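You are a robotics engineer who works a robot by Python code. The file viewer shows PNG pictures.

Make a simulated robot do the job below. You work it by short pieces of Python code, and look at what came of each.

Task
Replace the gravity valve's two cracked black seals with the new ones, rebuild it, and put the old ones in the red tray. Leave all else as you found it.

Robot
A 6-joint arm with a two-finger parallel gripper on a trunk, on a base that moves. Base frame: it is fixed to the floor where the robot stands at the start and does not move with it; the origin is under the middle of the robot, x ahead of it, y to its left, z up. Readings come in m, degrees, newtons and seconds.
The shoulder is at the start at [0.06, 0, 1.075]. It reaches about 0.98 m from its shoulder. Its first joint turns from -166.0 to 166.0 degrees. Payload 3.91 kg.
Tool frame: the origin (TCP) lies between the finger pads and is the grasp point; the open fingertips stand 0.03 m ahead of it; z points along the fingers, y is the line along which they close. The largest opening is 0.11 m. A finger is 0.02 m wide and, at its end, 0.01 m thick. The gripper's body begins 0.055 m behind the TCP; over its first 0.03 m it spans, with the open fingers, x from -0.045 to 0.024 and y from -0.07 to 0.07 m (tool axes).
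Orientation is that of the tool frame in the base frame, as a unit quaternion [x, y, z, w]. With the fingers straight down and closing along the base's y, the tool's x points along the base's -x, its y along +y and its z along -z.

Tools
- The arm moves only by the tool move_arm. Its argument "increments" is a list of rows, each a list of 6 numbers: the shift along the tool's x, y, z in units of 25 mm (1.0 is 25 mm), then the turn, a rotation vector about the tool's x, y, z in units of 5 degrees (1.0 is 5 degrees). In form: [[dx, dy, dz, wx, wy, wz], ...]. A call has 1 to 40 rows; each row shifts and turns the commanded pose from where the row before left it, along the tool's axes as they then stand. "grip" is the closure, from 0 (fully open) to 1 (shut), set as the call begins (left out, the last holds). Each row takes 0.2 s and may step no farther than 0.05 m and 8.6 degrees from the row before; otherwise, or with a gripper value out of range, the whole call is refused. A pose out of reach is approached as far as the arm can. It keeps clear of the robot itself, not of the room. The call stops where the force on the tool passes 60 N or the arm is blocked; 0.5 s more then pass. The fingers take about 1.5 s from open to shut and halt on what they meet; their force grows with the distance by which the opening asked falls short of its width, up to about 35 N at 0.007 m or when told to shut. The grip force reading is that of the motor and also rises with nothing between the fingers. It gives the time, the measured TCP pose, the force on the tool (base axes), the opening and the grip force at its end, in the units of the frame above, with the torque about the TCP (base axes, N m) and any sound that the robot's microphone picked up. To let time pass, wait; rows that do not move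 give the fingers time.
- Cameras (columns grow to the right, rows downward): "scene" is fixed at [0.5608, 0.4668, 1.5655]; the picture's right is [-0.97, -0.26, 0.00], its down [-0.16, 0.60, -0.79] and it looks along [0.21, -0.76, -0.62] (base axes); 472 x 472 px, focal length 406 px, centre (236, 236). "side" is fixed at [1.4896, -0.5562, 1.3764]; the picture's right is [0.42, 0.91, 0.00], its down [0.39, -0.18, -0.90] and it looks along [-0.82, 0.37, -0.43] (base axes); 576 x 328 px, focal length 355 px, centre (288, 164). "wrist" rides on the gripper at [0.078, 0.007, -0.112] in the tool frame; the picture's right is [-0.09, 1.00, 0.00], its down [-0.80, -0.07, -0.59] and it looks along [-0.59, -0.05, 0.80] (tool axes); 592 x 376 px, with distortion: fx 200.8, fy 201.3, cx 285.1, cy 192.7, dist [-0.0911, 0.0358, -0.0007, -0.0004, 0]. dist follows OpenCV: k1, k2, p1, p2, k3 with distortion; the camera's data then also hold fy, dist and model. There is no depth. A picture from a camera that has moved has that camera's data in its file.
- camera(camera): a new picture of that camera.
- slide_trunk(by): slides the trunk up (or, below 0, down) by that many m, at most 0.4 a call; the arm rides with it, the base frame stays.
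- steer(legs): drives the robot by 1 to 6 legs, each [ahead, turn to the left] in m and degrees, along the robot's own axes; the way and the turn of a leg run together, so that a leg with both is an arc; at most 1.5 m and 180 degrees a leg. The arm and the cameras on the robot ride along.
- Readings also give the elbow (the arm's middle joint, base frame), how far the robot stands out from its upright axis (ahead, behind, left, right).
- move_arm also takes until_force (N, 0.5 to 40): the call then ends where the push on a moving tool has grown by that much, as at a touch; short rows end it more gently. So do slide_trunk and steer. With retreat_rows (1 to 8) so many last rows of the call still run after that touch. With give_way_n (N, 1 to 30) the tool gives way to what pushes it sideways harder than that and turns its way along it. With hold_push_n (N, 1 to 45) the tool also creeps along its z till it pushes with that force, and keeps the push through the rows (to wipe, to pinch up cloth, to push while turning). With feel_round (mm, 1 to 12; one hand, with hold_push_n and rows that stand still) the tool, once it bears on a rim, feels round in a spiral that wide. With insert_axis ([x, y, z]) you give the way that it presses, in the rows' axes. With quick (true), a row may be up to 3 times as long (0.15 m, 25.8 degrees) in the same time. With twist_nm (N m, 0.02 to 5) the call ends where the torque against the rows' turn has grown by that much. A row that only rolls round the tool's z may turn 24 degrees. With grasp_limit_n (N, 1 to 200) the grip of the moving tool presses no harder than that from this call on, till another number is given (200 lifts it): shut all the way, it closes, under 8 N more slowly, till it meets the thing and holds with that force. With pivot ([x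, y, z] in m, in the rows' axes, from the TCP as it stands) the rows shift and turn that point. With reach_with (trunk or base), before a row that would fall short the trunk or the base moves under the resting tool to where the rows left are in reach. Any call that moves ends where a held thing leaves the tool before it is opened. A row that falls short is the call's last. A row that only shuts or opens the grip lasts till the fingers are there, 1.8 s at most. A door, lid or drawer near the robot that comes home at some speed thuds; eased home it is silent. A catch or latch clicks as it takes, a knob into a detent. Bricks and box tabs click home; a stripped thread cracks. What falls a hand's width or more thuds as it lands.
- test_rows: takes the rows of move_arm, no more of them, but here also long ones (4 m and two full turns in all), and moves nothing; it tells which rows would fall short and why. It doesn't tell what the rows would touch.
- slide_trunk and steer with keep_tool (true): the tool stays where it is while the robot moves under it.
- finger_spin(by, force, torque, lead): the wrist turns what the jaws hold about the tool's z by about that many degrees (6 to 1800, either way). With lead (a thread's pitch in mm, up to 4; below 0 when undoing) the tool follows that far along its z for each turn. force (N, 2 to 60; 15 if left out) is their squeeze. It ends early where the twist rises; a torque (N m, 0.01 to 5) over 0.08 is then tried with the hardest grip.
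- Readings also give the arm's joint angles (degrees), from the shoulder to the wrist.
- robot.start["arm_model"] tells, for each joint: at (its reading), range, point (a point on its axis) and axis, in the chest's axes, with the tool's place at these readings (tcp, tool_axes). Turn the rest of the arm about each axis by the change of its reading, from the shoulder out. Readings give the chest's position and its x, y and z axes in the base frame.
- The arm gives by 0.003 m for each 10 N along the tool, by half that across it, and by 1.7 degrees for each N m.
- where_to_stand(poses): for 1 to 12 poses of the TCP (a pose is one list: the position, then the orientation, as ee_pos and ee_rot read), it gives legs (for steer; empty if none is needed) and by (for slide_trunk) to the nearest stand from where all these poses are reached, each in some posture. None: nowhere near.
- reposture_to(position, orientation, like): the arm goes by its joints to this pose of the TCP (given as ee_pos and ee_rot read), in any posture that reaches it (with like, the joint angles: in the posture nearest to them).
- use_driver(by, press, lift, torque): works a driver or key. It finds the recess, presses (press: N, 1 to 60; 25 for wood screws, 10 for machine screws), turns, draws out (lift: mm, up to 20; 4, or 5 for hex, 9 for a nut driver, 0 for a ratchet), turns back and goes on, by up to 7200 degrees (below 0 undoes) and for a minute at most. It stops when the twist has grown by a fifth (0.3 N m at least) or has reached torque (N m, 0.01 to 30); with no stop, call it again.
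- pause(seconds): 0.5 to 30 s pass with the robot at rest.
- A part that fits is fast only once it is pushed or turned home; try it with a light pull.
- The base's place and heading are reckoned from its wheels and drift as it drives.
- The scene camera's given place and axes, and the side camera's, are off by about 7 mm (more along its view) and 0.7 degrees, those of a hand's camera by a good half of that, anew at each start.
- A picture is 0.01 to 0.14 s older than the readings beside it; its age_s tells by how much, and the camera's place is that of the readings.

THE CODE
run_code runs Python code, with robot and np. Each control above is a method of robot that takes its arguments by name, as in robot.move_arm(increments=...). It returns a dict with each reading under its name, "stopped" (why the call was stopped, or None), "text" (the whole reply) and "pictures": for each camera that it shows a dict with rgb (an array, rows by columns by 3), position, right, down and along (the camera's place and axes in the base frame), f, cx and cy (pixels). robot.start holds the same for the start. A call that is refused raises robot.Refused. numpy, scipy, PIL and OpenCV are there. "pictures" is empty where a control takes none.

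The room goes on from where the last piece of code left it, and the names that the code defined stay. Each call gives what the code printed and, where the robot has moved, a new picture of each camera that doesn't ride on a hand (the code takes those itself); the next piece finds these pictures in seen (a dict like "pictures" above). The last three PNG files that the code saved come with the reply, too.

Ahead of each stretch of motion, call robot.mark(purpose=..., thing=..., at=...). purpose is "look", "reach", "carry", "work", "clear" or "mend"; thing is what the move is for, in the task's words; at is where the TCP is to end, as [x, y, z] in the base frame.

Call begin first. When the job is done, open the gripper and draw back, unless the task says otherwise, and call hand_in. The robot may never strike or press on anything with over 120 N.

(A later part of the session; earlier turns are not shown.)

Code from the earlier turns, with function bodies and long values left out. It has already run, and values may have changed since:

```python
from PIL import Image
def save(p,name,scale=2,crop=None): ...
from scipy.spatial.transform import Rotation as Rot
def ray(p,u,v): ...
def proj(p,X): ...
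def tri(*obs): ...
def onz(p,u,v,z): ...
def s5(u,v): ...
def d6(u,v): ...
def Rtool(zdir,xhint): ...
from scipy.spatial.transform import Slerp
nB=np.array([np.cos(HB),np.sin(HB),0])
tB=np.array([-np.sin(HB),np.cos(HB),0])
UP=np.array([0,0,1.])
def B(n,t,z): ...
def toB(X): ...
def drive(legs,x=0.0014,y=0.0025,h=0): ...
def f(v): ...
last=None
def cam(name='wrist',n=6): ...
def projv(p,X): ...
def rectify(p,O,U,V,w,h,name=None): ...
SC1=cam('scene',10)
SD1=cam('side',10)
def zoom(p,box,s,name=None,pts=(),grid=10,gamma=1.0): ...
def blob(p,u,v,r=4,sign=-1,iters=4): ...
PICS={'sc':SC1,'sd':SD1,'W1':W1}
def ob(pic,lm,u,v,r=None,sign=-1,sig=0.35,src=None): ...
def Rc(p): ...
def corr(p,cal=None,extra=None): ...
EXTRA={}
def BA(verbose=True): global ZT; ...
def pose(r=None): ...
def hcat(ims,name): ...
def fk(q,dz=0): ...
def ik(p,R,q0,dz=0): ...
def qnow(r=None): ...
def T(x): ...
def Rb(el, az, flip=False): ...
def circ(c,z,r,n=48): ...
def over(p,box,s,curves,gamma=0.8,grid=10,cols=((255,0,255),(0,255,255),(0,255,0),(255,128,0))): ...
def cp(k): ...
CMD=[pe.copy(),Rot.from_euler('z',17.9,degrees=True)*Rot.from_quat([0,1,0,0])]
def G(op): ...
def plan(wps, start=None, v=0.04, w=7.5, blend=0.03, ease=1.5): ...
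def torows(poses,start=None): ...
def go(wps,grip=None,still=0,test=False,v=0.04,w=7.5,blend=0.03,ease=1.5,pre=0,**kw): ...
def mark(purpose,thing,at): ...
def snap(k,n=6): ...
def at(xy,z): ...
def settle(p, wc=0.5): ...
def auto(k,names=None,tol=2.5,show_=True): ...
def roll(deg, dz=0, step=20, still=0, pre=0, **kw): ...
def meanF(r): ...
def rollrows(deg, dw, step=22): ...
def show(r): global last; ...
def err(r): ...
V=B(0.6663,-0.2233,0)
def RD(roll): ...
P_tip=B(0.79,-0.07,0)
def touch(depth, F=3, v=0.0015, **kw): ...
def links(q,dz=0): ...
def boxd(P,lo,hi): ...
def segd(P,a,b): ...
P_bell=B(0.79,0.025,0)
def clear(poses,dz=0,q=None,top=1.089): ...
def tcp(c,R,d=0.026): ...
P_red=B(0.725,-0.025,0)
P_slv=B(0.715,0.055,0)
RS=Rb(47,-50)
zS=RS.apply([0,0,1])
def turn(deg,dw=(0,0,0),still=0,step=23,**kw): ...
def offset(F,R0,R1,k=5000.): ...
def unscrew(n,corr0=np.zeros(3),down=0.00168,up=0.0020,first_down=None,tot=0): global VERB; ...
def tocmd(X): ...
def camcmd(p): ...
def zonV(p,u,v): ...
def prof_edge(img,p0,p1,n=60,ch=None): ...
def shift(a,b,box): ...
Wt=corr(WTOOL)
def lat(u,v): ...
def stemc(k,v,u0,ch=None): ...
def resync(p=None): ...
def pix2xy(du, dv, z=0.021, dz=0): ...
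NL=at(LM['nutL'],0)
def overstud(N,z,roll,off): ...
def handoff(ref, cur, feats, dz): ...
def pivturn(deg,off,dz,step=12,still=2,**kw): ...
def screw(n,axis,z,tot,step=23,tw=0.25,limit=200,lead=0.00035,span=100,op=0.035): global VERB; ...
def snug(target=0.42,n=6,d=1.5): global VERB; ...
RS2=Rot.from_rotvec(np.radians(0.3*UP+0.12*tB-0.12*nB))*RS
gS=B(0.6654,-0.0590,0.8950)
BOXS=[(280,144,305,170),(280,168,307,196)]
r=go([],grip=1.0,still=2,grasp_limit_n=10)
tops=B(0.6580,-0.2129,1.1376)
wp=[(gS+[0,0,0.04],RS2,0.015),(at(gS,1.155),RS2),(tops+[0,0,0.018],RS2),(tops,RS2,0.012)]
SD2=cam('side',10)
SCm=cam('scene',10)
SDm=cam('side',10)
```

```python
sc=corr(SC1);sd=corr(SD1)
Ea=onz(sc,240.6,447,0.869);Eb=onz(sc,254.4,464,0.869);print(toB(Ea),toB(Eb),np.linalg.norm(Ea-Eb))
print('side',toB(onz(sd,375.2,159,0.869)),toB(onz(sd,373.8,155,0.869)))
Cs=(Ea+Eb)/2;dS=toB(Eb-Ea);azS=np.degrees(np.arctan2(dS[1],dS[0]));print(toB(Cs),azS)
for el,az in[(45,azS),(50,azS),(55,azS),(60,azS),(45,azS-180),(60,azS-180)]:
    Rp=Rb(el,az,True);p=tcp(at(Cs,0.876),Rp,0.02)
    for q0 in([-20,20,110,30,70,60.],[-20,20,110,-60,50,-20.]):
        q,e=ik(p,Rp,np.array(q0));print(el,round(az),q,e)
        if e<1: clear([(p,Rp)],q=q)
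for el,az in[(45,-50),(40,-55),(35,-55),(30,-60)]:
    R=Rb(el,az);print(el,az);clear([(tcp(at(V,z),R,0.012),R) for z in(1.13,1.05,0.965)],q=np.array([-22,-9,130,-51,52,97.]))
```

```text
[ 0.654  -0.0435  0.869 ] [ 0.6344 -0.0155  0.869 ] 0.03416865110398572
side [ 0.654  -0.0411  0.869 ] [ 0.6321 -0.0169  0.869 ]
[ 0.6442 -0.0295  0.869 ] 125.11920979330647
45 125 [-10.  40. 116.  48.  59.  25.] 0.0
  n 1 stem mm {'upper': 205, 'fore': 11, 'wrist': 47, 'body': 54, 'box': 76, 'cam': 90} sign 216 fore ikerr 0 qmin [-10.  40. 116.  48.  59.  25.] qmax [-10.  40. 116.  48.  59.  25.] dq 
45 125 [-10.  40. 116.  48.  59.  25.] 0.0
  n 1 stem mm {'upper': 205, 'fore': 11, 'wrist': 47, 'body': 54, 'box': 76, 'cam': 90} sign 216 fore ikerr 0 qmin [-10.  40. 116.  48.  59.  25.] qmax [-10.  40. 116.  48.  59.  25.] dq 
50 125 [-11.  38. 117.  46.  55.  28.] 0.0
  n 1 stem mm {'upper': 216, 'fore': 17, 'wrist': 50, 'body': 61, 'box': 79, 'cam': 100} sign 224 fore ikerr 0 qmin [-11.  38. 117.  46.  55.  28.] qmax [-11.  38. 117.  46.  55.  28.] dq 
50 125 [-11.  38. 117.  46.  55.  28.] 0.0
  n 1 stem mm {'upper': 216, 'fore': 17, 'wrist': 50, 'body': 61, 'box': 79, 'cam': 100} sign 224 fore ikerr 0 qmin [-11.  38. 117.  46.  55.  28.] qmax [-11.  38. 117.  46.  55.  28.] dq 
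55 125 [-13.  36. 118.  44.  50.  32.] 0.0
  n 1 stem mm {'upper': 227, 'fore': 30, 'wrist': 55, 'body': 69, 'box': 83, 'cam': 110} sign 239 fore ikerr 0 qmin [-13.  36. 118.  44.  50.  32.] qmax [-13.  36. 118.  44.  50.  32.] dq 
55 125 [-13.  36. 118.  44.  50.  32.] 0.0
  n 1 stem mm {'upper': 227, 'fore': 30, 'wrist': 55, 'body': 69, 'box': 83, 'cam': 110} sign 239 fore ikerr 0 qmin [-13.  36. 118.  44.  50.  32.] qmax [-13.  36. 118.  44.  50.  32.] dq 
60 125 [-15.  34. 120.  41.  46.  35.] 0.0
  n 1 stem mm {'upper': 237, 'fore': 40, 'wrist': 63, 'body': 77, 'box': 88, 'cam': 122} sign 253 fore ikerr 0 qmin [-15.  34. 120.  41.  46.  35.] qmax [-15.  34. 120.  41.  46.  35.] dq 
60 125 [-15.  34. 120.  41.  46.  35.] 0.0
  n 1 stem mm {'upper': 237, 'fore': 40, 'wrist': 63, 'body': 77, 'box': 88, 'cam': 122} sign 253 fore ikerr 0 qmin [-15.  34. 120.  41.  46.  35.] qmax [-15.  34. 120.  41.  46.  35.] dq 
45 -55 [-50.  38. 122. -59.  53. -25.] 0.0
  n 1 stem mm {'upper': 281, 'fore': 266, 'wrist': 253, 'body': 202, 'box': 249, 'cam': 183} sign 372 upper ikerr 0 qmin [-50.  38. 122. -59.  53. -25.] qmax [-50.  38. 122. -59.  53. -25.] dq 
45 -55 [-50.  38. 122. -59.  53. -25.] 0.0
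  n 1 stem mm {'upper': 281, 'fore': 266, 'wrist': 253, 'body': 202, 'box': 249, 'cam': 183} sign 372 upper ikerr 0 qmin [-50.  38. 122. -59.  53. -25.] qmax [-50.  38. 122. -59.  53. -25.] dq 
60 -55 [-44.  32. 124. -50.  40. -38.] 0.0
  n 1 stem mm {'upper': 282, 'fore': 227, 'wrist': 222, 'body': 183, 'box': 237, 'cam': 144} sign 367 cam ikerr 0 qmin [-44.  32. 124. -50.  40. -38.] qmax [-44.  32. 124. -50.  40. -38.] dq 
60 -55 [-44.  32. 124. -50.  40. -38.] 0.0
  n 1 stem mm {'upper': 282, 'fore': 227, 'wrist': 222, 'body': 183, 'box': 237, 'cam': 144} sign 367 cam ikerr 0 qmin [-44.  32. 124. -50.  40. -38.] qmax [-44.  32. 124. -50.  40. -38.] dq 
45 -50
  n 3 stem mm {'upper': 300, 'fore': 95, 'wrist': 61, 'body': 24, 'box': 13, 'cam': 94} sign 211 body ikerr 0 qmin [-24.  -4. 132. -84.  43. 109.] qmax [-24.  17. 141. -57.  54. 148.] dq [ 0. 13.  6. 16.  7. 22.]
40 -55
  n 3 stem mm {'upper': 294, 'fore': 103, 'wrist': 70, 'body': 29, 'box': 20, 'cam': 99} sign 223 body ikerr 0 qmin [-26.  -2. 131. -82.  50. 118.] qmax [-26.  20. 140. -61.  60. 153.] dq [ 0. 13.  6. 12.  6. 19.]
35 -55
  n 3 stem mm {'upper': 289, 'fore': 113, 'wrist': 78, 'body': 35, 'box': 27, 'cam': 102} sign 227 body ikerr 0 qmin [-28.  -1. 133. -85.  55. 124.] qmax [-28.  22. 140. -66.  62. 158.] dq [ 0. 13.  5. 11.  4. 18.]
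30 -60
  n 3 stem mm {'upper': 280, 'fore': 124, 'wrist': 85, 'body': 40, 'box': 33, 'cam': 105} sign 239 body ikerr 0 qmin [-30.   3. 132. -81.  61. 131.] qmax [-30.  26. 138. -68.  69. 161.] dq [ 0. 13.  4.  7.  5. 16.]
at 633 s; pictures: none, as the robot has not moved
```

```python
def cyl(c,z0,z1,r): return np.vstack([circ(c,z,r,12) for z in np.linspace(z0,z1,3)])
PARTS={'nutL':cyl(NL,0.91,0.943,0.0145),'boss':cyl(V,0.92,0.947,0.03),'tip':cyl(P_tip,0.86,0.886,0.011),'bell':cyl(P_bell,0.86,0.885,0.028),'red':cyl(P_red,0.86,0.869,0.015),'sleeve':cyl(P_slv,0.86,0.90,0.019),
       'plate':np.array([B(n,-0.137,0.872) for n in np.linspace(0.614,0.718,8)])}
def clear2(poses,op=0.045):
    m={};low=9
    for p,R in poses:
        for k,X in PARTS.items():
            P=R.inv().apply(X-p)
            d=min(segd(P,np.array([0,0,-0.21]),np.array([0,0,-0.14]))-0.045,boxd(P,[-0.025,-0.07,-0.12],[0.025,0.07,-0.055]),boxd(P,[-0.045,-0.02,-0.125],[-0.024,0.02,-0.06]),boxd(P,[0.03,-0.03,-0.15],[0.105,0.04,-0.1]),boxd(P,[-0.01,-op/2-0.02,-0.055],[0.01,op/2+0.02,0.03]))
            m[k]=min(m.get(k,9),d)
        low=min(low,min((p+R.apply(c))[2] for c in([0.105,0,-0.1],[-0.045,0,-0.06],[0.025,0,-0.055])))
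    print('  parts mm',{k:int(v*1000) for k,v in m.items()},'lowest body z',round(low,3))
RP=Rb(55,azS,True);zP=RP.apply([0,0,1]);hP=np.array([zP[0],zP[1],0]);hP/=np.linalg.norm(hP)
gP=at(Cs,0.8594+0.0016+0.0303)-0.013*hP
wp=[(at(gP,0.985)+0.01*hP,Rb(88,azS,True)),(gP+[0,0,0.05]-0.008*hP,RP,0.02)]
ps=plan(wp,blend=0.04);clear(ps);clear2(ps+[(gP,RP)]);go(wp,blend=0.04,test=True)
mark('mend','spring (pick it up from the bench)',gP)
go(wp,blend=0.04,grip=G(0.042))
snap('M1');settle(PICS['M1']);auto('M1')
ax=np.array([at(Cs,0.869)+s*hP for s in np.linspace(-0.0175,0.0175,15)]);yP=RP.apply([0,1,0])
over(cp('M1') if 'M1' in EXTRA else corr(PICS['M1']),(245,100,340,200),9,[ax,ax+0.0098*yP,ax-0.0098*yP]).save('w.png')
```

```text
n 12 stem mm {'upper': 252, 'fore': 40, 'wrist': 54, 'body': 60, 'box': 78, 'cam': 103} sign 234 fore ikerr 0 qmin [-42.  14. 117. -50.  41.  36.] qmax [-12.  30. 123.  40.  57. 125.] dq [ 4.  3.  1. 11.  5. 11.]
  parts mm {'nutL': 19, 'boss': 51, 'tip': 59, 'bell': 68, 'red': 24, 'sleeve': 48, 'plate': 50} lowest body z 0.915
12 every row is in reach
{'stopped': None, 'time_s': 635.7, 'ee_pos': [0.6362, 0.1648, 0.9405], 'ee_rot': [0.295, 0.907, 0.097, -0.284], 'wrist_force': [-0.1, 0.5, 0.0], 'torque': [-0.01, 0.01, -0.02], 'opening': 0.0416, 'grip_force': 0.0, 'joint angles': [-11.9, 30.1, 0.0, 117.7, 40.0, 55.0, 35.9]}
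  >> ["joints allow a turn about the tool's z of: [130.0, -200.0]"]
   cmd B [ 0.6563 -0.0467  0.9413] read-cmd B mm [-0.8 -1.2 -0.8] deg [ 0.22 -0.43 -0.  ] fk-cmd [ 0.2  0.4 -0.1] trunk [-0.5, 0.11] F B [0.1 0.5 0. ]
   cam-cmd mm [-1.3 -0.2 -1.6] [ 0.18 -0.4  -0.06]
M1 []
at 636 s; pictures: scene, side, w.png
```

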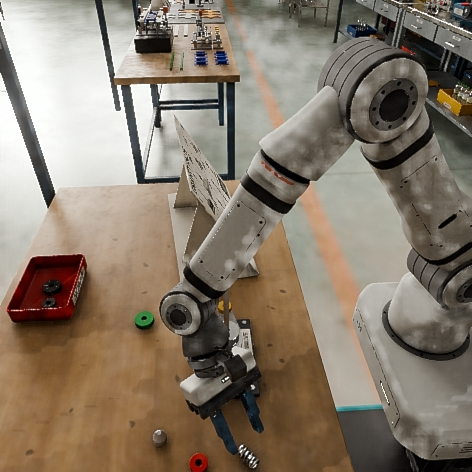

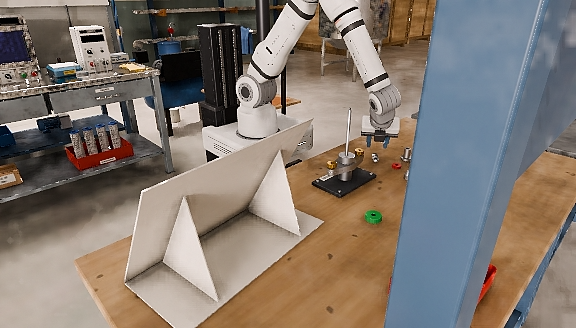

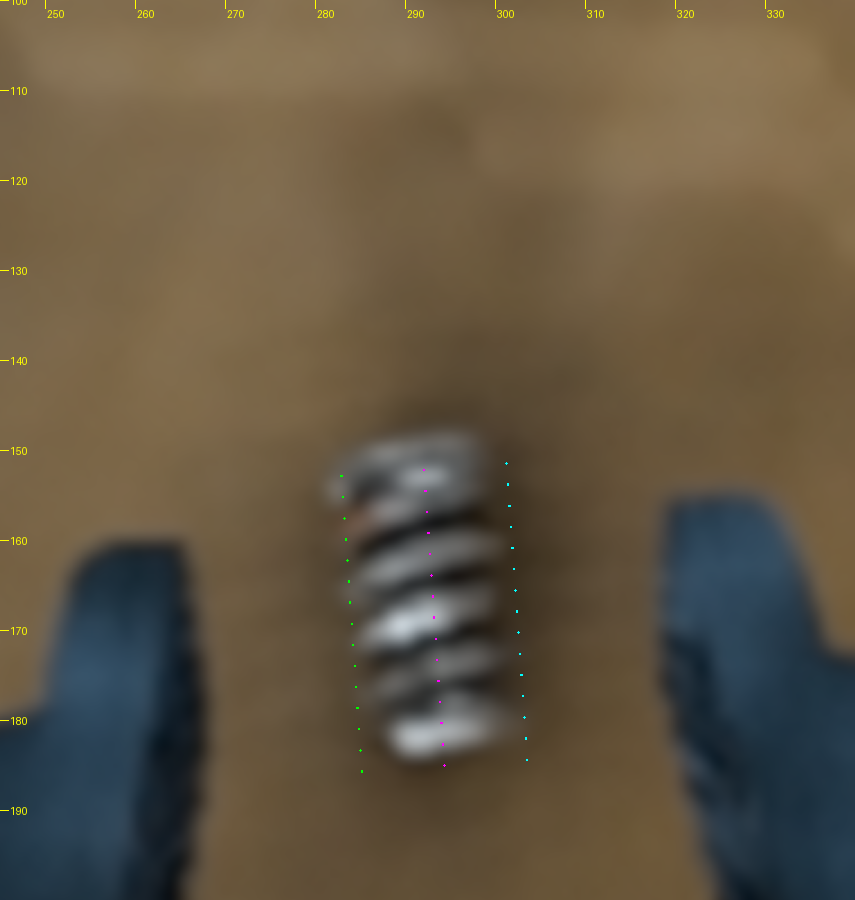

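```python
CMD[0]=CMD[0]+B(-0.0005,-0.0003,-0.0007);CMD[1]=Rot.from_rotvec(np.radians(0.15*nB-0.3*tB))*CMD[1]
pm=corr(PICS['M1']);Ea=onz(pm,294.4,183.0,0.869);Eb=onz(pm,290.5,150.0,0.869);Cs=(Ea+Eb)/2;dS=toB(Eb-Ea);azS=np.degrees(np.arctan2(dS[1],dS[0]));print(toB(Cs),azS,np.linalg.norm(dS))
RP=Rb(55,azS,True);zP=RP.apply([0,0,1]);hP=np.array([zP[0],zP[1],0]);hP/=np.linalg.norm(hP)
gP=at(Cs,0.8594+0.0016+0.0303)-0.013*hP
go([(gP+[0,0,0.012],RP,0.015),(gP,RP,0.005)],blend=0.005)
snap('M2');settle(PICS['M2'])
r=go([],grip=1.0,still=3,grasp_limit_n=22)
snap('M3');settle(PICS['M3']);pickpose=PICS['M3']['tool']
r=go([(gP+[0,0,0.02],RP)],v=0.006,still=3)
snap('M4')
BOXM=(281,150,307,195)
print(shift(PICS['M2'],PICS['M3'],BOXM),shift(PICS['M3'],PICS['M4'],BOXM))
hcat([zoom(PICS[k],(262,125,325,210),8,gamma=0.7) for k in('M2','M3','M4')],'w.png')
```

```text
[ 0.6423 -0.028   0.869 ] 127.85953804736721 0.03532293489815038
{'stopped': None, 'time_s': 637.4, 'ee_pos': [0.6283, 0.1734, 0.8908], 'ee_rot': [0.275, 0.913, 0.089, -0.287], 'wrist_force': [-0.8, -0.3, -0.1], 'torque': [-0.01, -0.03, -0.05], 'opening': 0.0416, 'grip_force': 0.0, 'joint angles': [-13.3, 36.3, 0.0, 117.5, 42.3, 51.0, 30.4]}
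  >> ["joints allow a turn about the tool's z of: [140.0, -200.0]"]
   cmd B [ 0.6503 -0.0383  0.8913] read-cmd B mm [ 0.5  1.1 -0.5] deg [ 0.15 -0.22 -0.17] fk-cmd [1.2 0.5 0.7] trunk [-0.5, 0.11] F B [-0.9 -0.  -0.1]
   cam-cmd mm [-0.4  1.1 -0.2] [ 0.1  -0.2  -0.06]
{'stopped': None, 'time_s': 639.1, 'ee_pos': [0.6281, 0.1731, 0.8909], 'ee_rot': [0.274, 0.914, 0.088, -0.287], 'wrist_force': [0.0, -0.1, -0.4], 'torque': [0.01, 0.01, -0.01], 'opening': 0.0182, 'grip_force': 19.7, 'joint angles': [-13.3, 36.3, 0.0, 117.5, 42.1, 50.9, 30.7]}
  >> ['mean force: [-0.08, -0.23, 0.04]', "joints allow a turn about the tool's z of: [140.0, -200.0]"]
   cmd B [ 0.6503 -0.0383  0.8913] read-cmd B mm [ 0.2  0.8 -0.4] deg [ 0.07 -0.21  0.  ] fk-cmd [ 1.2 -0.   0.4] trunk [-0.5, 0.11] F B [-0.  -0.1 -0.4]
   cam-cmd mm [ 1.3  0.2 -0.4] [ 0.03 -0.27 -0.1 ]
{'stopped': None, 'time_s': 640.8, 'ee_pos': [0.6287, 0.1737, 0.9111], 'ee_rot': [0.274, 0.914, 0.088, -0.287], 'wrist_force': [0.2, -0.1, 0.1], 'torque': [0.0, -0.01, 0.01], 'opening': 0.0182, 'grip_force': 19.4, 'joint angles': [-13.4, 33.9, 0.0, 117.5, 40.8, 52.8, 32.7]}
  >> ['mean force: [0.32, 0.09, -0.19]', "joints allow a turn about the tool's z of: [140.0, -200.0]"]
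   cmd B [ 0.6503 -0.0383  0.9113] read-cmd B mm [ 0.9  1.2 -0.2] deg [ 0.07 -0.21  0.  ] fk-cmd [ 0.8  0.7 -0. ] trunk [-0.5, 0.11] F B [ 0.2 -0.2  0.1]
(-0.66, -0.12, 0.83) (-0.0, 0.05, 0.84)
at 641 s; pictures: scene, side, w.png
```

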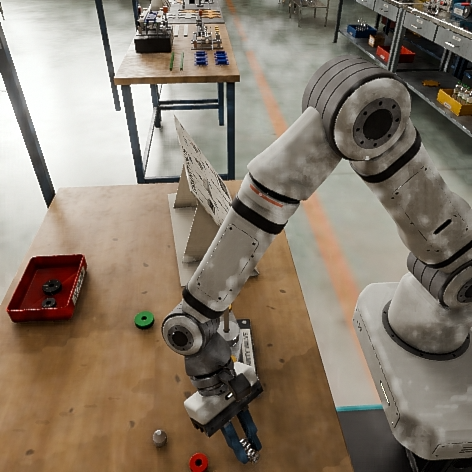

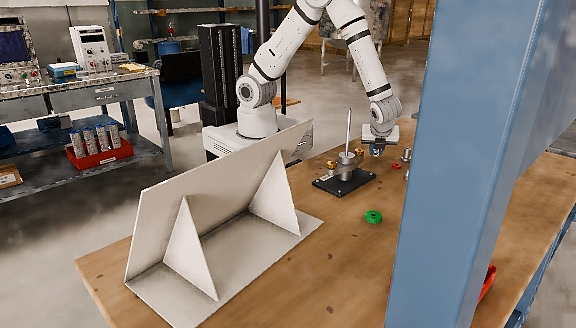

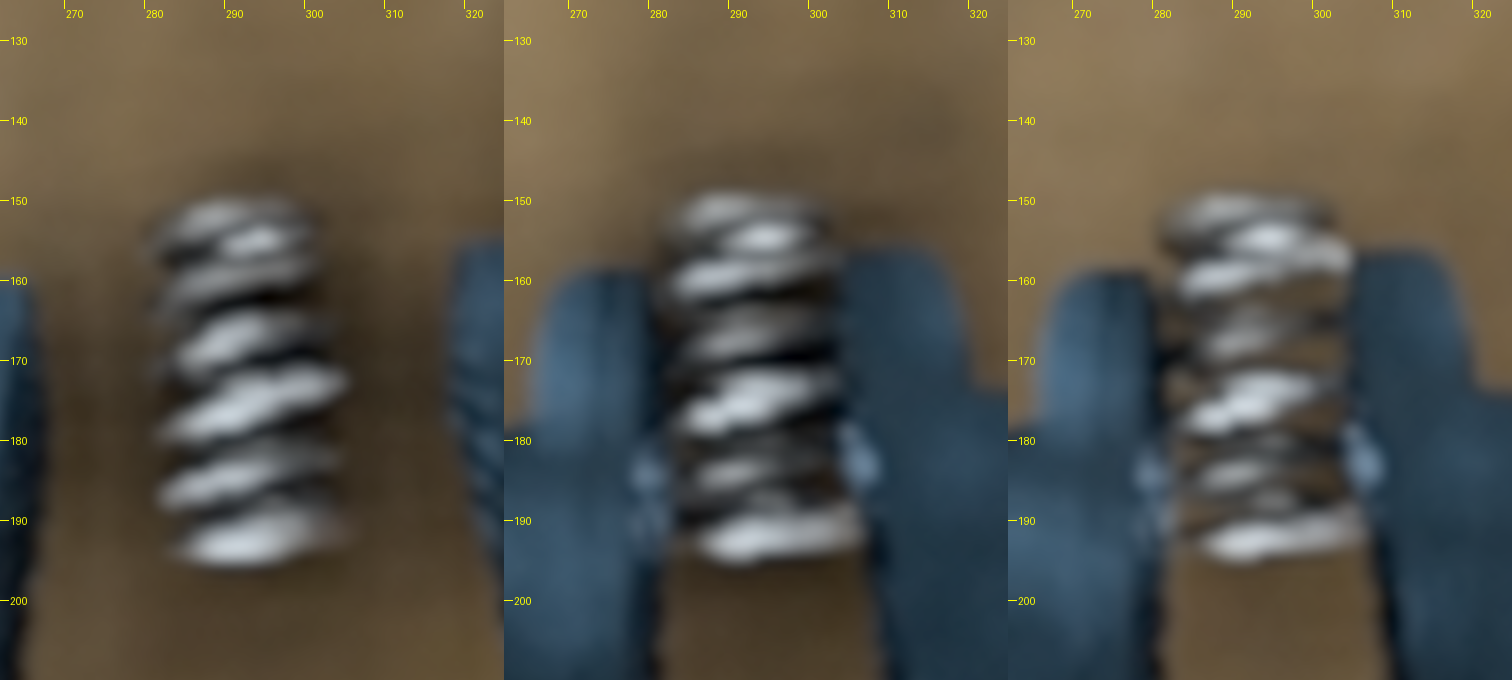

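```python
cT=pickpose[1].inv().apply(at(Cs,0.8594+0.0095)-pickpose[0]);cT[1]=0;print('spring centre in tool',cT)
aT=pickpose[1].inv().apply(-hP);print('axis in tool',aT,np.degrees(np.arctan2(-aT[2],-aT[0])))
RF=Rb(np.degrees(np.arctan2(-aT[2],-aT[0])),-55);zF=RF.apply([0,0,1]);hF=np.array([zF[0],zF[1],0]);hF/=np.linalg.norm(hF)
c0=CMD[0]+CMD[1].apply(cT);c1=B(0.645,-0.045,0.925)
sl=Slerp([0,1],Rot.concatenate([CMD[1],RF]));wp=[]
for s in np.linspace(0,1,7)[1:]:
    R=sl(s);wp.append((c0+(c1-c0)*s-R.apply(cT),R))
ps=plan(wp,blend=0.01,w=5.5);clear(ps);clear2(ps,0.02)
mark('mend','spring (turn it upright)',wp[-1][0])
r=go(wp,blend=0.01,w=5.5,still=2)
snap('M5');print(shift(PICS['M4'],PICS['M5'],BOXM))
hcat([zoom(PICS[k],(262,125,325,210),8,gamma=0.7) for k in('M4','M5')]+[zoom(cam('side',8),(360,125,395,165),14)],'w.png')
```

```text
spring centre in tool [-0.002   0.      0.0257]
axis in tool [-0.8197  0.0004 -0.5728] 34.94648233571168
  n 18 stem mm {'upper': 240, 'fore': 41, 'wrist': 63, 'body': 71, 'box': 89, 'cam': 116} sign 247 fore ikerr 0 qmin [-53.  23. 118. -60.  33.  35.] qmax [-14.  35. 125.  39.  64. 156.] dq [ 3.  2.  1. 10.  5. 11.]
  parts mm {'nutL': 35, 'boss': 67, 'tip': 79, 'bell': 80, 'red': 44, 'sleeve': 61, 'plate': 73} lowest body z 0.909
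{'stopped': None, 'time_s': 644.9, 'ee_pos': [0.6067, 0.1772, 0.9381], 'ee_rot': [0.277, 0.843, -0.143, 0.439], 'wrist_force': [-0.1, -0.7, -0.2], 'torque': [-0.01, -0.05, -0.03], 'opening': 0.0182, 'grip_force': 19.4, 'joint angles': [-52.9, 34.6, 0.0, 122.9, -60.7, 64.0, 156.2]}
  >> ['mean force: [0.28, -0.27, -0.56]', "joints allow a turn about the tool's z of: [10.0, -320.0]"]
   cmd B [ 0.6323 -0.0268  0.938 ] read-cmd B mm [-0.8  0.2  0.1] deg [ 0.13 -0.06 -0.02] fk-cmd [ 0.3  0.2 -0. ] trunk [-0.5, 0.11] F B [-0.3 -0.6 -0.2]
('far', np.int64(6), np.int64(2))
at 645 s; pictures: scene, side, w.png
```

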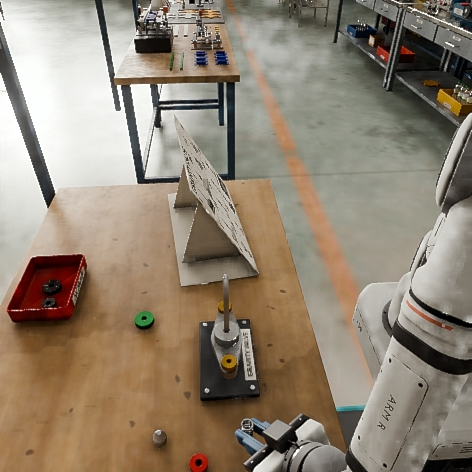

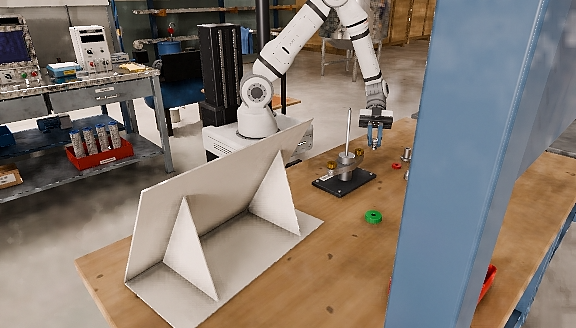

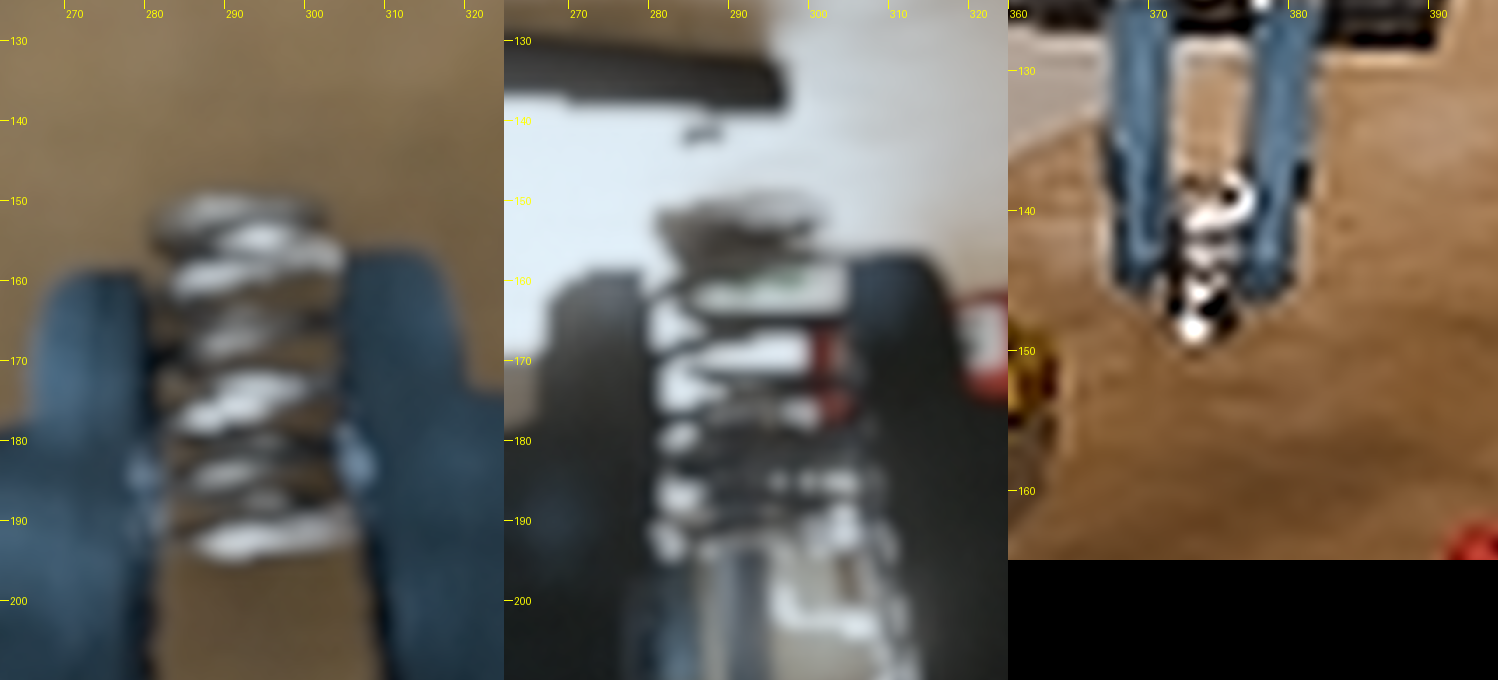

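```python
import inspect
print(toB(CMD[0]), cT)
print([k for k in PICS])
```

```text
[ 0.6323 -0.0268  0.938 ] [-0.002   0.      0.0257]
['sc', 'sd', 'W1', 'W2', 'W3', 'W3b', 'W4', 'W5', 'tipfree', 'W6', 'W7', 'W8', 'bell_on', 'bell_up', 'bell_bench', 'W9', 'seal_on', 'seal_up', 'W10', 'W11', 'red_on', 'red_up', 'red_bench', 'W12', 'sleeve_on', 'sleeve_up', 'sleeve_bench', 'W13', 'spring_on', 'spring_up', 'spring_bench', 'W14', 'nutL_on', 'W15', 'nutL_free', 'nutL_up', 'nutL_bench', 'nutL_rel', 'W16', 'nutR_on', 'W17', 'nutR_free', 'nutR_up', 'nutR_pre', 'nutR_bench', 'nutR_rel', 'W18', 'bon_on', 'bon_up1', 'bon_up', 'bon_bench', 'bon_rel', 'W19', 'sm_on', 'sm_up', 'W20', 'W21', 'W22', 'bl_pre', 'bl_on', 'bl_up', 'bl_in', 'bl_in2', 'bl_dn', 'bon_pre', 'bon_up2', 'bon_mid', 'bon_dn', 'bon_seated', 'nutR_pre2', 'nutR_g', 'nutR_over', 'nutR_1', 'nutR_2', 'nutR_t', 'nutL_pre', 'nutL_g', 'nutL_over', 'nutL_1', 'spr_pre', 'spr_up2', 'M0', 'M1', 'M2', 'M3', 'M4', 'M5']
at 645 s; pictures: none, as the robot has not moved
```

```python
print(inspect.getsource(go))
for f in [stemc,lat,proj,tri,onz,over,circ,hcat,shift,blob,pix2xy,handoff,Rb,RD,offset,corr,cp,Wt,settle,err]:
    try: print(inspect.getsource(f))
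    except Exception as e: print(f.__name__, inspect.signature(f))
p=snap('M6')
Image.fromarray(p['rgb'].astype(np.uint8)).resize((1184,752),Image.LANCZOS).save('w.png')
sc=cam('scene',4);sd=cam('side',4)
Image.fromarray(sc['rgb'].astype(np.uint8)).resize((944,944),Image.LANCZOS).save('sc.png')
Image.fromarray(sd['rgb'].astype(np.uint8)).resize((1152,656),Image.LANCZOS).save('sd.png')
```

```text
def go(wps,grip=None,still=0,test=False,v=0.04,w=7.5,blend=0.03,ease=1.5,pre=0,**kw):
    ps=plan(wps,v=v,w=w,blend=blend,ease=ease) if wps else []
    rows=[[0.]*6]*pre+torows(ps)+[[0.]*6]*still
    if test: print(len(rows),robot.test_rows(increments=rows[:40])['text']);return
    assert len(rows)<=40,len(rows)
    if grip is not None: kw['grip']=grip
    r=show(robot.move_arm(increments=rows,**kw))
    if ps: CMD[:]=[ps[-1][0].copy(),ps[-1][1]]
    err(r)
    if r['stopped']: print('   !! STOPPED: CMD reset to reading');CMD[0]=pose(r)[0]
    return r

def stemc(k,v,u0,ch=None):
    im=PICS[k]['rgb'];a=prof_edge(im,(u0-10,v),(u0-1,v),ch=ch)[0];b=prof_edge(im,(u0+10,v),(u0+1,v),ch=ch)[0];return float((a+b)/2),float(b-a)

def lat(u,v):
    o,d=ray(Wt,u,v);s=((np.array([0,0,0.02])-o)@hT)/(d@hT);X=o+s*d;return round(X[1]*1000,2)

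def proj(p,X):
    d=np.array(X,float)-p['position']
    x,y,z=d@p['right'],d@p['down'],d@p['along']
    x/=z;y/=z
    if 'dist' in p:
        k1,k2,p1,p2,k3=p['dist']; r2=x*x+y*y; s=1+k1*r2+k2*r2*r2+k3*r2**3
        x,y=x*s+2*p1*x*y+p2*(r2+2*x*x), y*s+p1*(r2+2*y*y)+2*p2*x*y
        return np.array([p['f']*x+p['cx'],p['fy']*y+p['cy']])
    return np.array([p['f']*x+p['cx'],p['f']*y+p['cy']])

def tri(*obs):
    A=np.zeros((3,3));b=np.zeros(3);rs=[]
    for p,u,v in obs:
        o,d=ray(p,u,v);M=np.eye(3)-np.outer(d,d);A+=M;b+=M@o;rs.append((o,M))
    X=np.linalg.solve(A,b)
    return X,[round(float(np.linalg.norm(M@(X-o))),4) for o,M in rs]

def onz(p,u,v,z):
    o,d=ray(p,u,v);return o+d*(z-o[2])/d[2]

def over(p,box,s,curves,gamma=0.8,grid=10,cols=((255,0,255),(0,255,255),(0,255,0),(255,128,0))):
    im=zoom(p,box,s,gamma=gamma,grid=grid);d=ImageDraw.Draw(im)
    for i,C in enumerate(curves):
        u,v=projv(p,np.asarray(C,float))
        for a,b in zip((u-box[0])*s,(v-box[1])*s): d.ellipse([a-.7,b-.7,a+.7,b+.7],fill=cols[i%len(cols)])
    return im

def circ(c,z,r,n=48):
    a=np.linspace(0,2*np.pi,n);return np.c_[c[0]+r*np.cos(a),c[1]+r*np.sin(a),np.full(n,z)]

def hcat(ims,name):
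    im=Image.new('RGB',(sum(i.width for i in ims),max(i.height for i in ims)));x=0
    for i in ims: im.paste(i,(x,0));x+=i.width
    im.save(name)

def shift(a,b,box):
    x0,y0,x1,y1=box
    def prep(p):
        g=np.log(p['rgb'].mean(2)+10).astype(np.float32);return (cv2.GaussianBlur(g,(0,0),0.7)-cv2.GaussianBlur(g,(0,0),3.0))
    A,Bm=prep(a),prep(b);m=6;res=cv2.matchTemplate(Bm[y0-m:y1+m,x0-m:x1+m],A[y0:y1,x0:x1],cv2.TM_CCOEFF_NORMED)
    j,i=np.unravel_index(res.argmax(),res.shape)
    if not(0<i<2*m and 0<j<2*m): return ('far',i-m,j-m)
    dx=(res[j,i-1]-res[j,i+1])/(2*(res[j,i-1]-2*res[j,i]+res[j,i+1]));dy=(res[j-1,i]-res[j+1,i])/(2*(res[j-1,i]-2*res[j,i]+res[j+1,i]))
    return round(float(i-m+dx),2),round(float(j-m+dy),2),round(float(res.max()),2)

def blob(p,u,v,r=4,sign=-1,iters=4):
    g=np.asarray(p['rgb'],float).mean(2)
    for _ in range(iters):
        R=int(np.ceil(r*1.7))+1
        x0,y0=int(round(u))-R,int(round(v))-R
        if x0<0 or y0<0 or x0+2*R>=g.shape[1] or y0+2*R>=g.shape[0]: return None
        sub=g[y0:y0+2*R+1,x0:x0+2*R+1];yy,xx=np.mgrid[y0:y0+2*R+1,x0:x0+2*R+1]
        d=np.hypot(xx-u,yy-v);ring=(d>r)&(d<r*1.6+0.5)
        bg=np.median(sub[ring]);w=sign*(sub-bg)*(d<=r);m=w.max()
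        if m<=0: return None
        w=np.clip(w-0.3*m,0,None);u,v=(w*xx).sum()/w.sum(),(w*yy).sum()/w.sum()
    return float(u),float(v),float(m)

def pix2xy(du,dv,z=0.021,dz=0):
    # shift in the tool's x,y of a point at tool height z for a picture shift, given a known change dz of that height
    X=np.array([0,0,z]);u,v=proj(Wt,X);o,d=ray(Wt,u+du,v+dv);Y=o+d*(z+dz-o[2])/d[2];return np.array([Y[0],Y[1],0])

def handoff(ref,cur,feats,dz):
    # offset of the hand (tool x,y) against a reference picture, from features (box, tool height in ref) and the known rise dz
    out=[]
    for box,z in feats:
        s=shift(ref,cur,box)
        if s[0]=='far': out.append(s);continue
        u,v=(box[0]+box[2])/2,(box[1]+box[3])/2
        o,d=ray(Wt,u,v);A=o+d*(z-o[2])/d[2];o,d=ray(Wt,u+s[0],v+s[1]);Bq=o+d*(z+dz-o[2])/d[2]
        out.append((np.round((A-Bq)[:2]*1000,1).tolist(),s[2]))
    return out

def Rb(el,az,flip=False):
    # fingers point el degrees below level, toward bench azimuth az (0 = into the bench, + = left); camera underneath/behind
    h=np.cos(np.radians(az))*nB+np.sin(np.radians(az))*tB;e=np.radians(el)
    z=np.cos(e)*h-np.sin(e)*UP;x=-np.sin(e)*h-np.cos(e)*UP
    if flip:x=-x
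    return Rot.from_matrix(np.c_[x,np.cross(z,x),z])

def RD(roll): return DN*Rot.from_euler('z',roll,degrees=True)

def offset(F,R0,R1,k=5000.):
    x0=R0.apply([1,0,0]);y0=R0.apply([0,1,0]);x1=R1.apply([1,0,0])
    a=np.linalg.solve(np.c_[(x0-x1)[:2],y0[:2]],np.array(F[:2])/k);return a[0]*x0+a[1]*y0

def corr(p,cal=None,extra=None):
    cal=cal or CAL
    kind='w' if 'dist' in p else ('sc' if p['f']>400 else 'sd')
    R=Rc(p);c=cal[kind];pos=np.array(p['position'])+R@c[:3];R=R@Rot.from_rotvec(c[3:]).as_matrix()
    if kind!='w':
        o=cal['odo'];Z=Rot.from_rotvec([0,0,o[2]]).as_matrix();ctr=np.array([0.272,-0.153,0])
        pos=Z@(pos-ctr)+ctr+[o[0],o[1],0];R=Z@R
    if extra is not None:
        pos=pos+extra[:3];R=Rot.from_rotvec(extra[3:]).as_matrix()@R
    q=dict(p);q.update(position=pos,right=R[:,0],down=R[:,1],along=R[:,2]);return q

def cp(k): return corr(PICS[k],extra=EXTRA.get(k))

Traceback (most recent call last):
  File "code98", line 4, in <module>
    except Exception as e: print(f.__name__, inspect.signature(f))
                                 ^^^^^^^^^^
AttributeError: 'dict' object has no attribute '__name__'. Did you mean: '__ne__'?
at 645 s; pictures: none, as the robot has not moved
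```

```python
p=snap('M6')
Image.fromarray(p['rgb'].astype(np.uint8)).resize((1184,752),Image.LANCZOS).save('w.png')
sc=cam('scene',4);sd=cam('side',4)
Image.fromarray(sc['rgb'].astype(np.uint8)).resize((944,944),Image.LANCZOS).save('sc.png')
Image.fromarray(sd['rgb'].astype(np.uint8)).resize((1152,656),Image.LANCZOS).save('sd.png')
print(RF.as_matrix(), toB(zF), toB(hF))
```

```text
[[-0.4616  0.592   0.6606]
 [ 0.3391  0.8059 -0.4853]
 [-0.8197 -0.     -0.5728]] [ 0.4702 -0.6714 -0.5728] [ 0.5736 -0.8192  0.    ]
at 645 s; pictures: w.png, sc.png, sd.png
```

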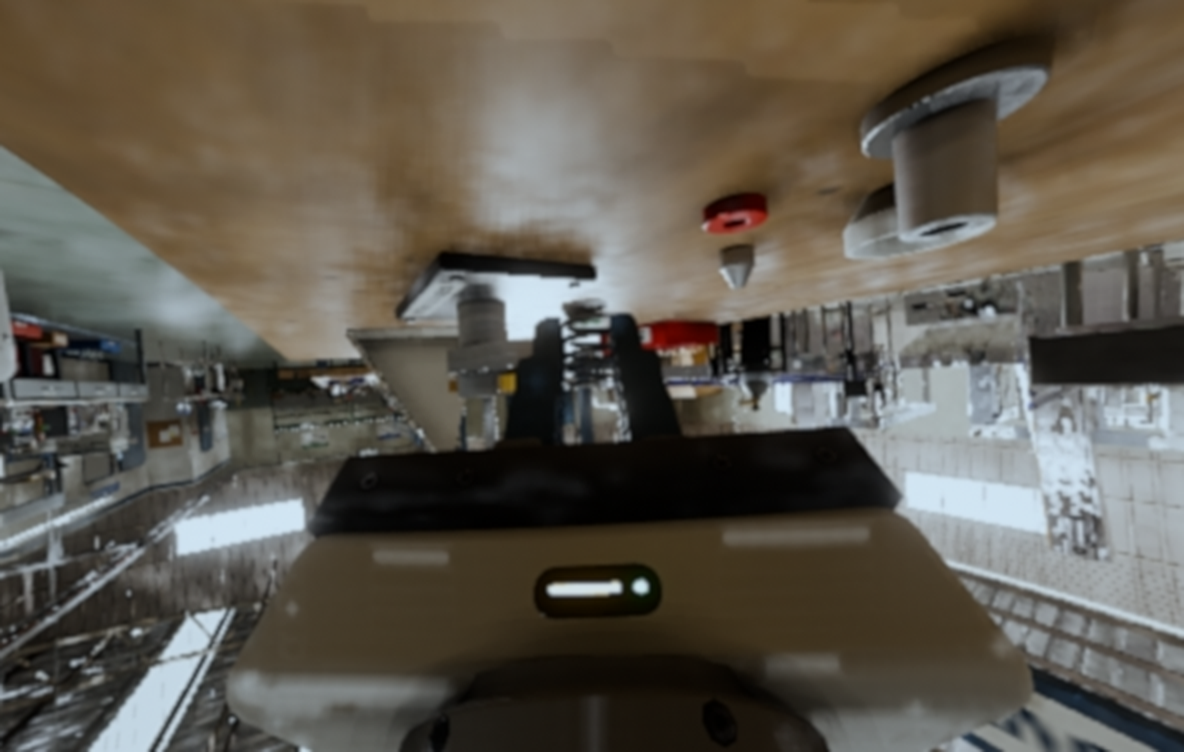

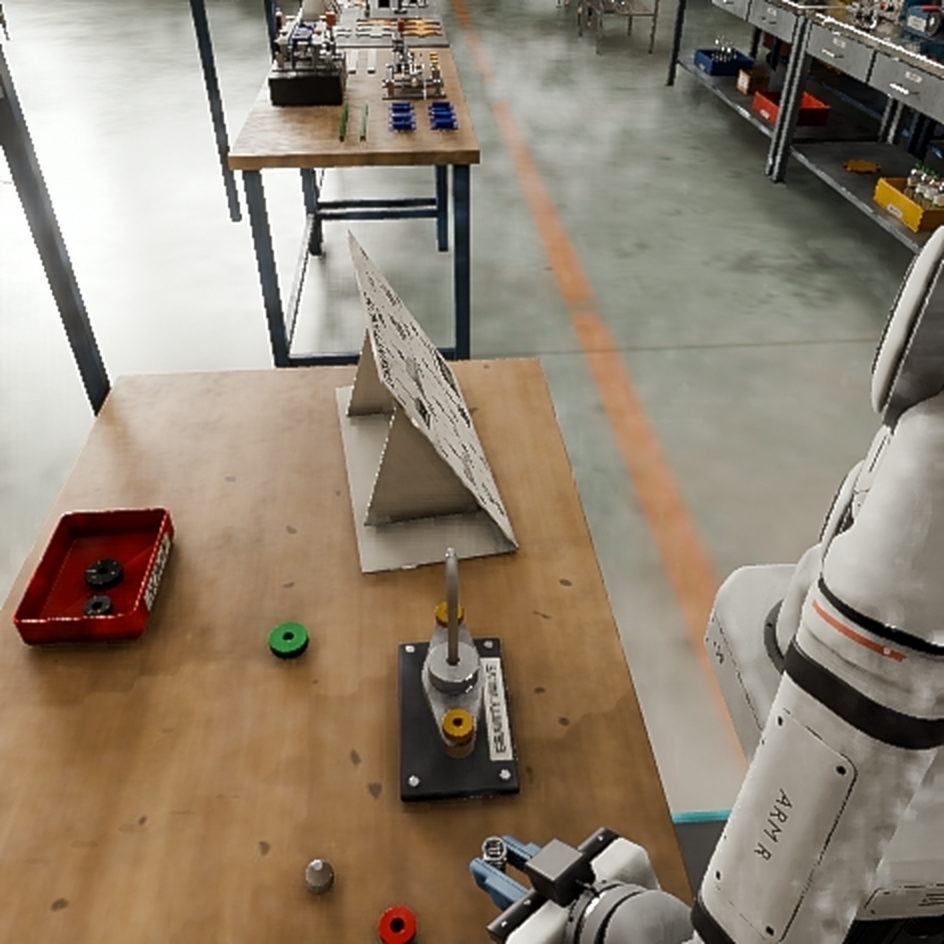

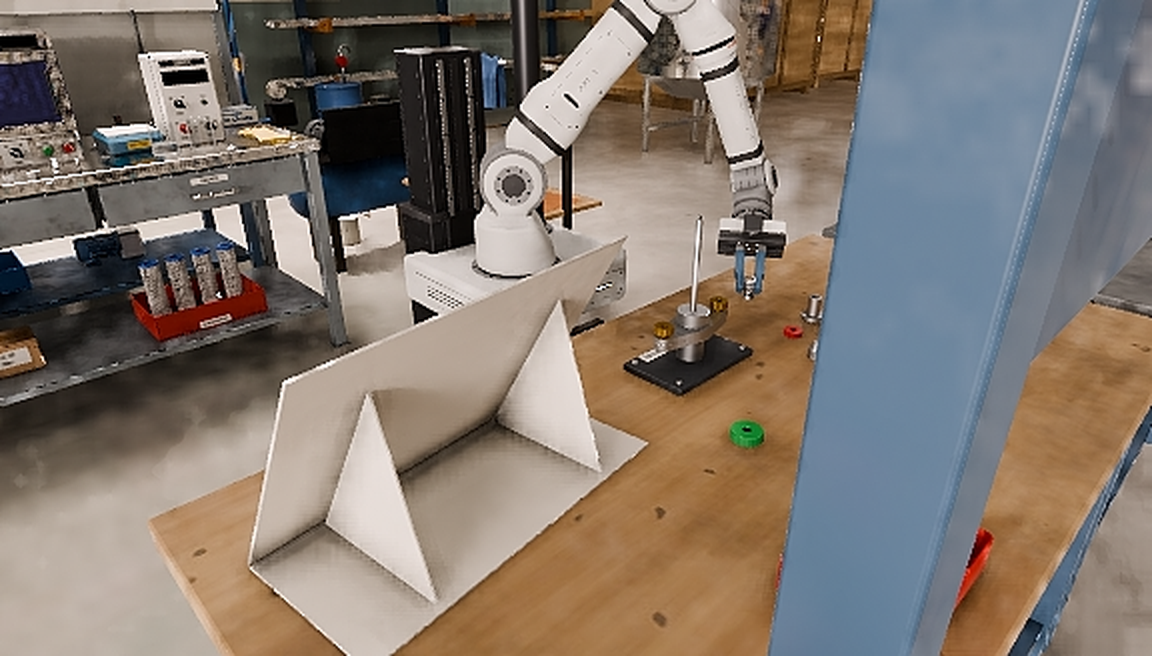

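```python
def spr(c): return np.array(c)-RF.apply(cT)
pT=spr(at(V,1.119))
p0=CMD[0].copy()
d=(pT-p0);d[2]=0;dh=d/np.linalg.norm(d)
wps=[(at(p0+dh*0.06,1.07),RF),(at(pT-dh*0.055,pT[2]+0.006),RF),(pT,RF)]
ps=plan(wps,v=0.012,blend=0.04,ease=2.5);print(len(ps))
clear(ps)
for p,R in ps[::3]:
    c=p+R.apply(cT);print(toB(c),round(np.linalg.norm((c-at(V,0))[:2]),3))
mark('carry','spring',spr(at(V,0.9645)))
r=go(wps,v=0.012,blend=0.04,ease=2.5,still=2)
p=snap('M7')
sc=cam('scene',4);sd=cam('side',4)
hcat([zoom(PICS['M6'],(250,110,340,230),6),zoom(p,(250,110,340,230),6)],'w.png')
X=at(V,1.10)
a=proj(corr(sc),X);b=proj(corr(sd),X)
hcat([zoom(sc,(int(a[0])-35,int(a[1])-40,int(a[0])+35,int(a[1])+40),8),zoom(sd,(int(b[0])-35,int(b[1])-40,int(b[0])+35,int(b[1])+40),8)],'s.png')
```

```text
27
  n 27 stem mm {'upper': 293, 'fore': 189, 'wrist': 138, 'body': 91, 'box': 106, 'cam': 137} sign 265 body ikerr 0 qmin [-53.  -0. 123. -66.  64. 126.] qmax [-31.  34. 133. -59.  70. 156.] dq [2. 2. 1. 1. 1. 2.]
[ 0.6452 -0.0464  0.9281] 0.178
[ 0.6466 -0.0582  0.9542] 0.166
[ 0.6483 -0.0728  0.9866] 0.152
[ 0.6501 -0.0874  1.0189] 0.137
[ 0.6521 -0.1041  1.0501] 0.12
[ 0.6546 -0.1252  1.0785] 0.099
[ 0.6575 -0.1496  1.1041] 0.074
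[ 0.6611 -0.1799  1.1214] 0.044
[ 0.6651 -0.2133  1.1201] 0.01
{'stopped': None, 'time_s': 650.8, 'ee_pos': [0.6846, 0.0159, 1.1311], 'ee_rot': [0.276, 0.843, -0.142, 0.439], 'wrist_force': [-0.2, -0.3, 0.2], 'torque': [-0.01, 0.04, 0.01], 'opening': 0.0182, 'grip_force': 19.1, 'joint angles': [-30.5, -0.3, 0.0, 133.5, -65.8, 63.3, 125.9]}
  >> ['mean force: [0.36, -0.16, -0.34]', "joints allow a turn about the tool's z of: [40.0, -290.0]"]
   cmd B [ 0.6536 -0.2051  1.132 ] read-cmd B mm [-0.   0.7 -0.9] deg [ 0.17 -0.08  0.13] fk-cmd [-0.3 -0.4 -0.2] trunk [-0.5, 0.11] F B [-0.3 -0.2  0.2]
at 651 s; pictures: scene, side, w.png, s.png
```

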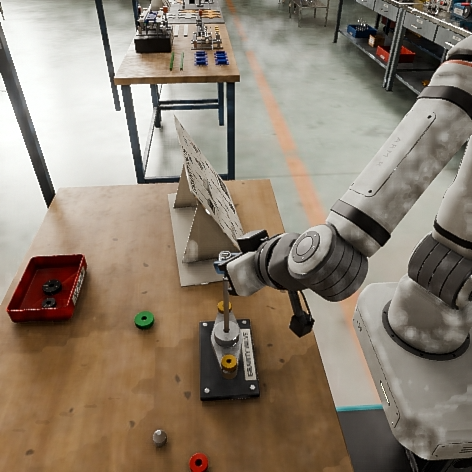

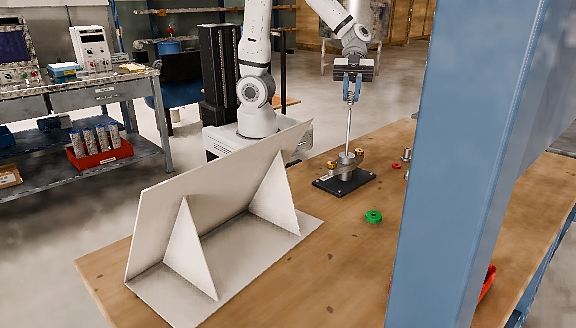

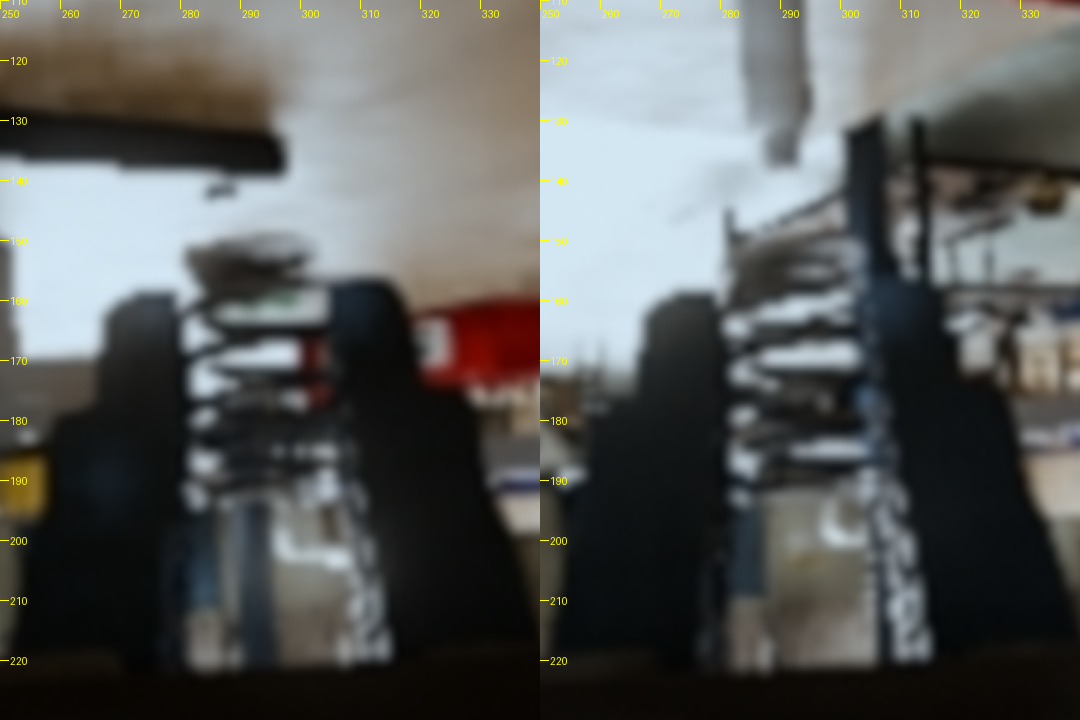

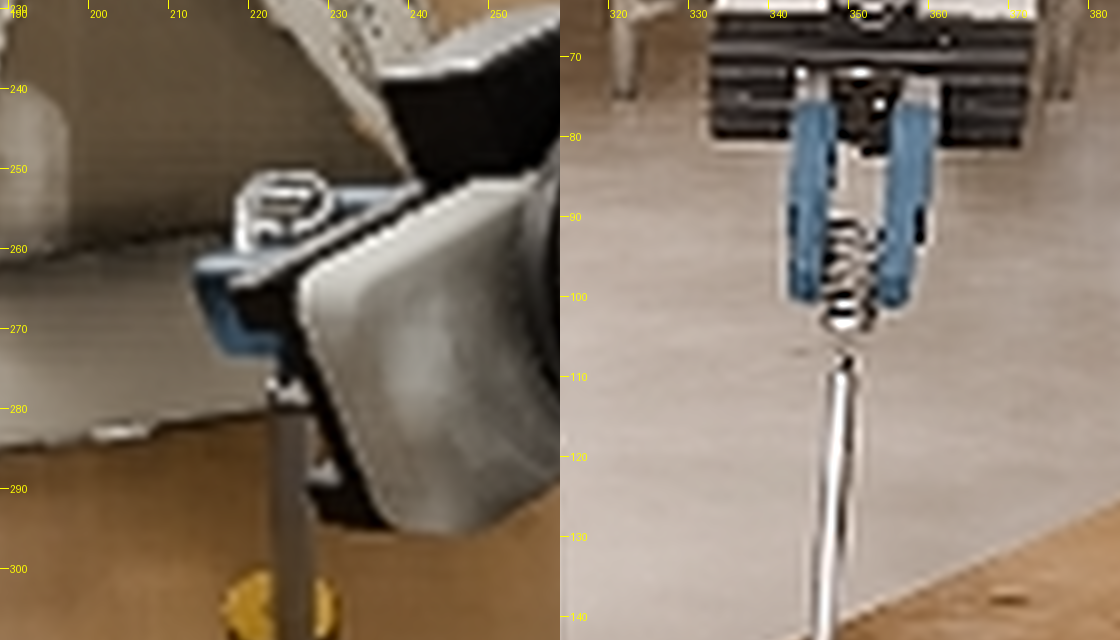

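```python
r=touch(0.040,F=3,v=0.003,still=2)
p=snap('M8')
sc=cam('scene',4);sd=cam('side',4)
hcat([zoom(PICS['M7'],(250,110,340,230),6),zoom(p,(250,110,340,230),6)],'w.png')
X=at(V,1.08)
a=proj(corr(sc),X);b=proj(corr(sd),X)
hcat([zoom(sc,(int(a[0])-35,int(a[1])-40,int(a[0])+35,int(a[1])+40),8),zoom(sd,(int(b[0])-35,int(b[1])-40,int(b[0])+35,int(b[1])+40),8)],'s.png')
```

```text
{'stopped': None, 'time_s': 654.2, 'ee_pos': [0.6843, 0.0151, 1.0925], 'ee_rot': [0.276, 0.843, -0.142, 0.439], 'wrist_force': [-0.1, -0.9, -0.2], 'torque': [0.01, -0.02, 0.0], 'opening': 0.0182, 'grip_force': 19.5, 'joint angles': [-30.5, 4.1, 0.0, 136.2, -69.3, 60.6, 133.4]}
  >> ['mean force: [-0.25, 0.09, -0.43]', "joints allow a turn about the tool's z of: [40.0, -300.0]"]
   cmd B [ 0.6536 -0.2051  1.092 ] read-cmd B mm [-0.6  0.   0.5] deg [ 0.17 -0.08  0.13] fk-cmd [ 0.1 -0.2  1.1] trunk [-0.5, 0.11] F B [-0.4 -0.8 -0.2]
at 654 s; pictures: scene, side, w.png, s.png
```

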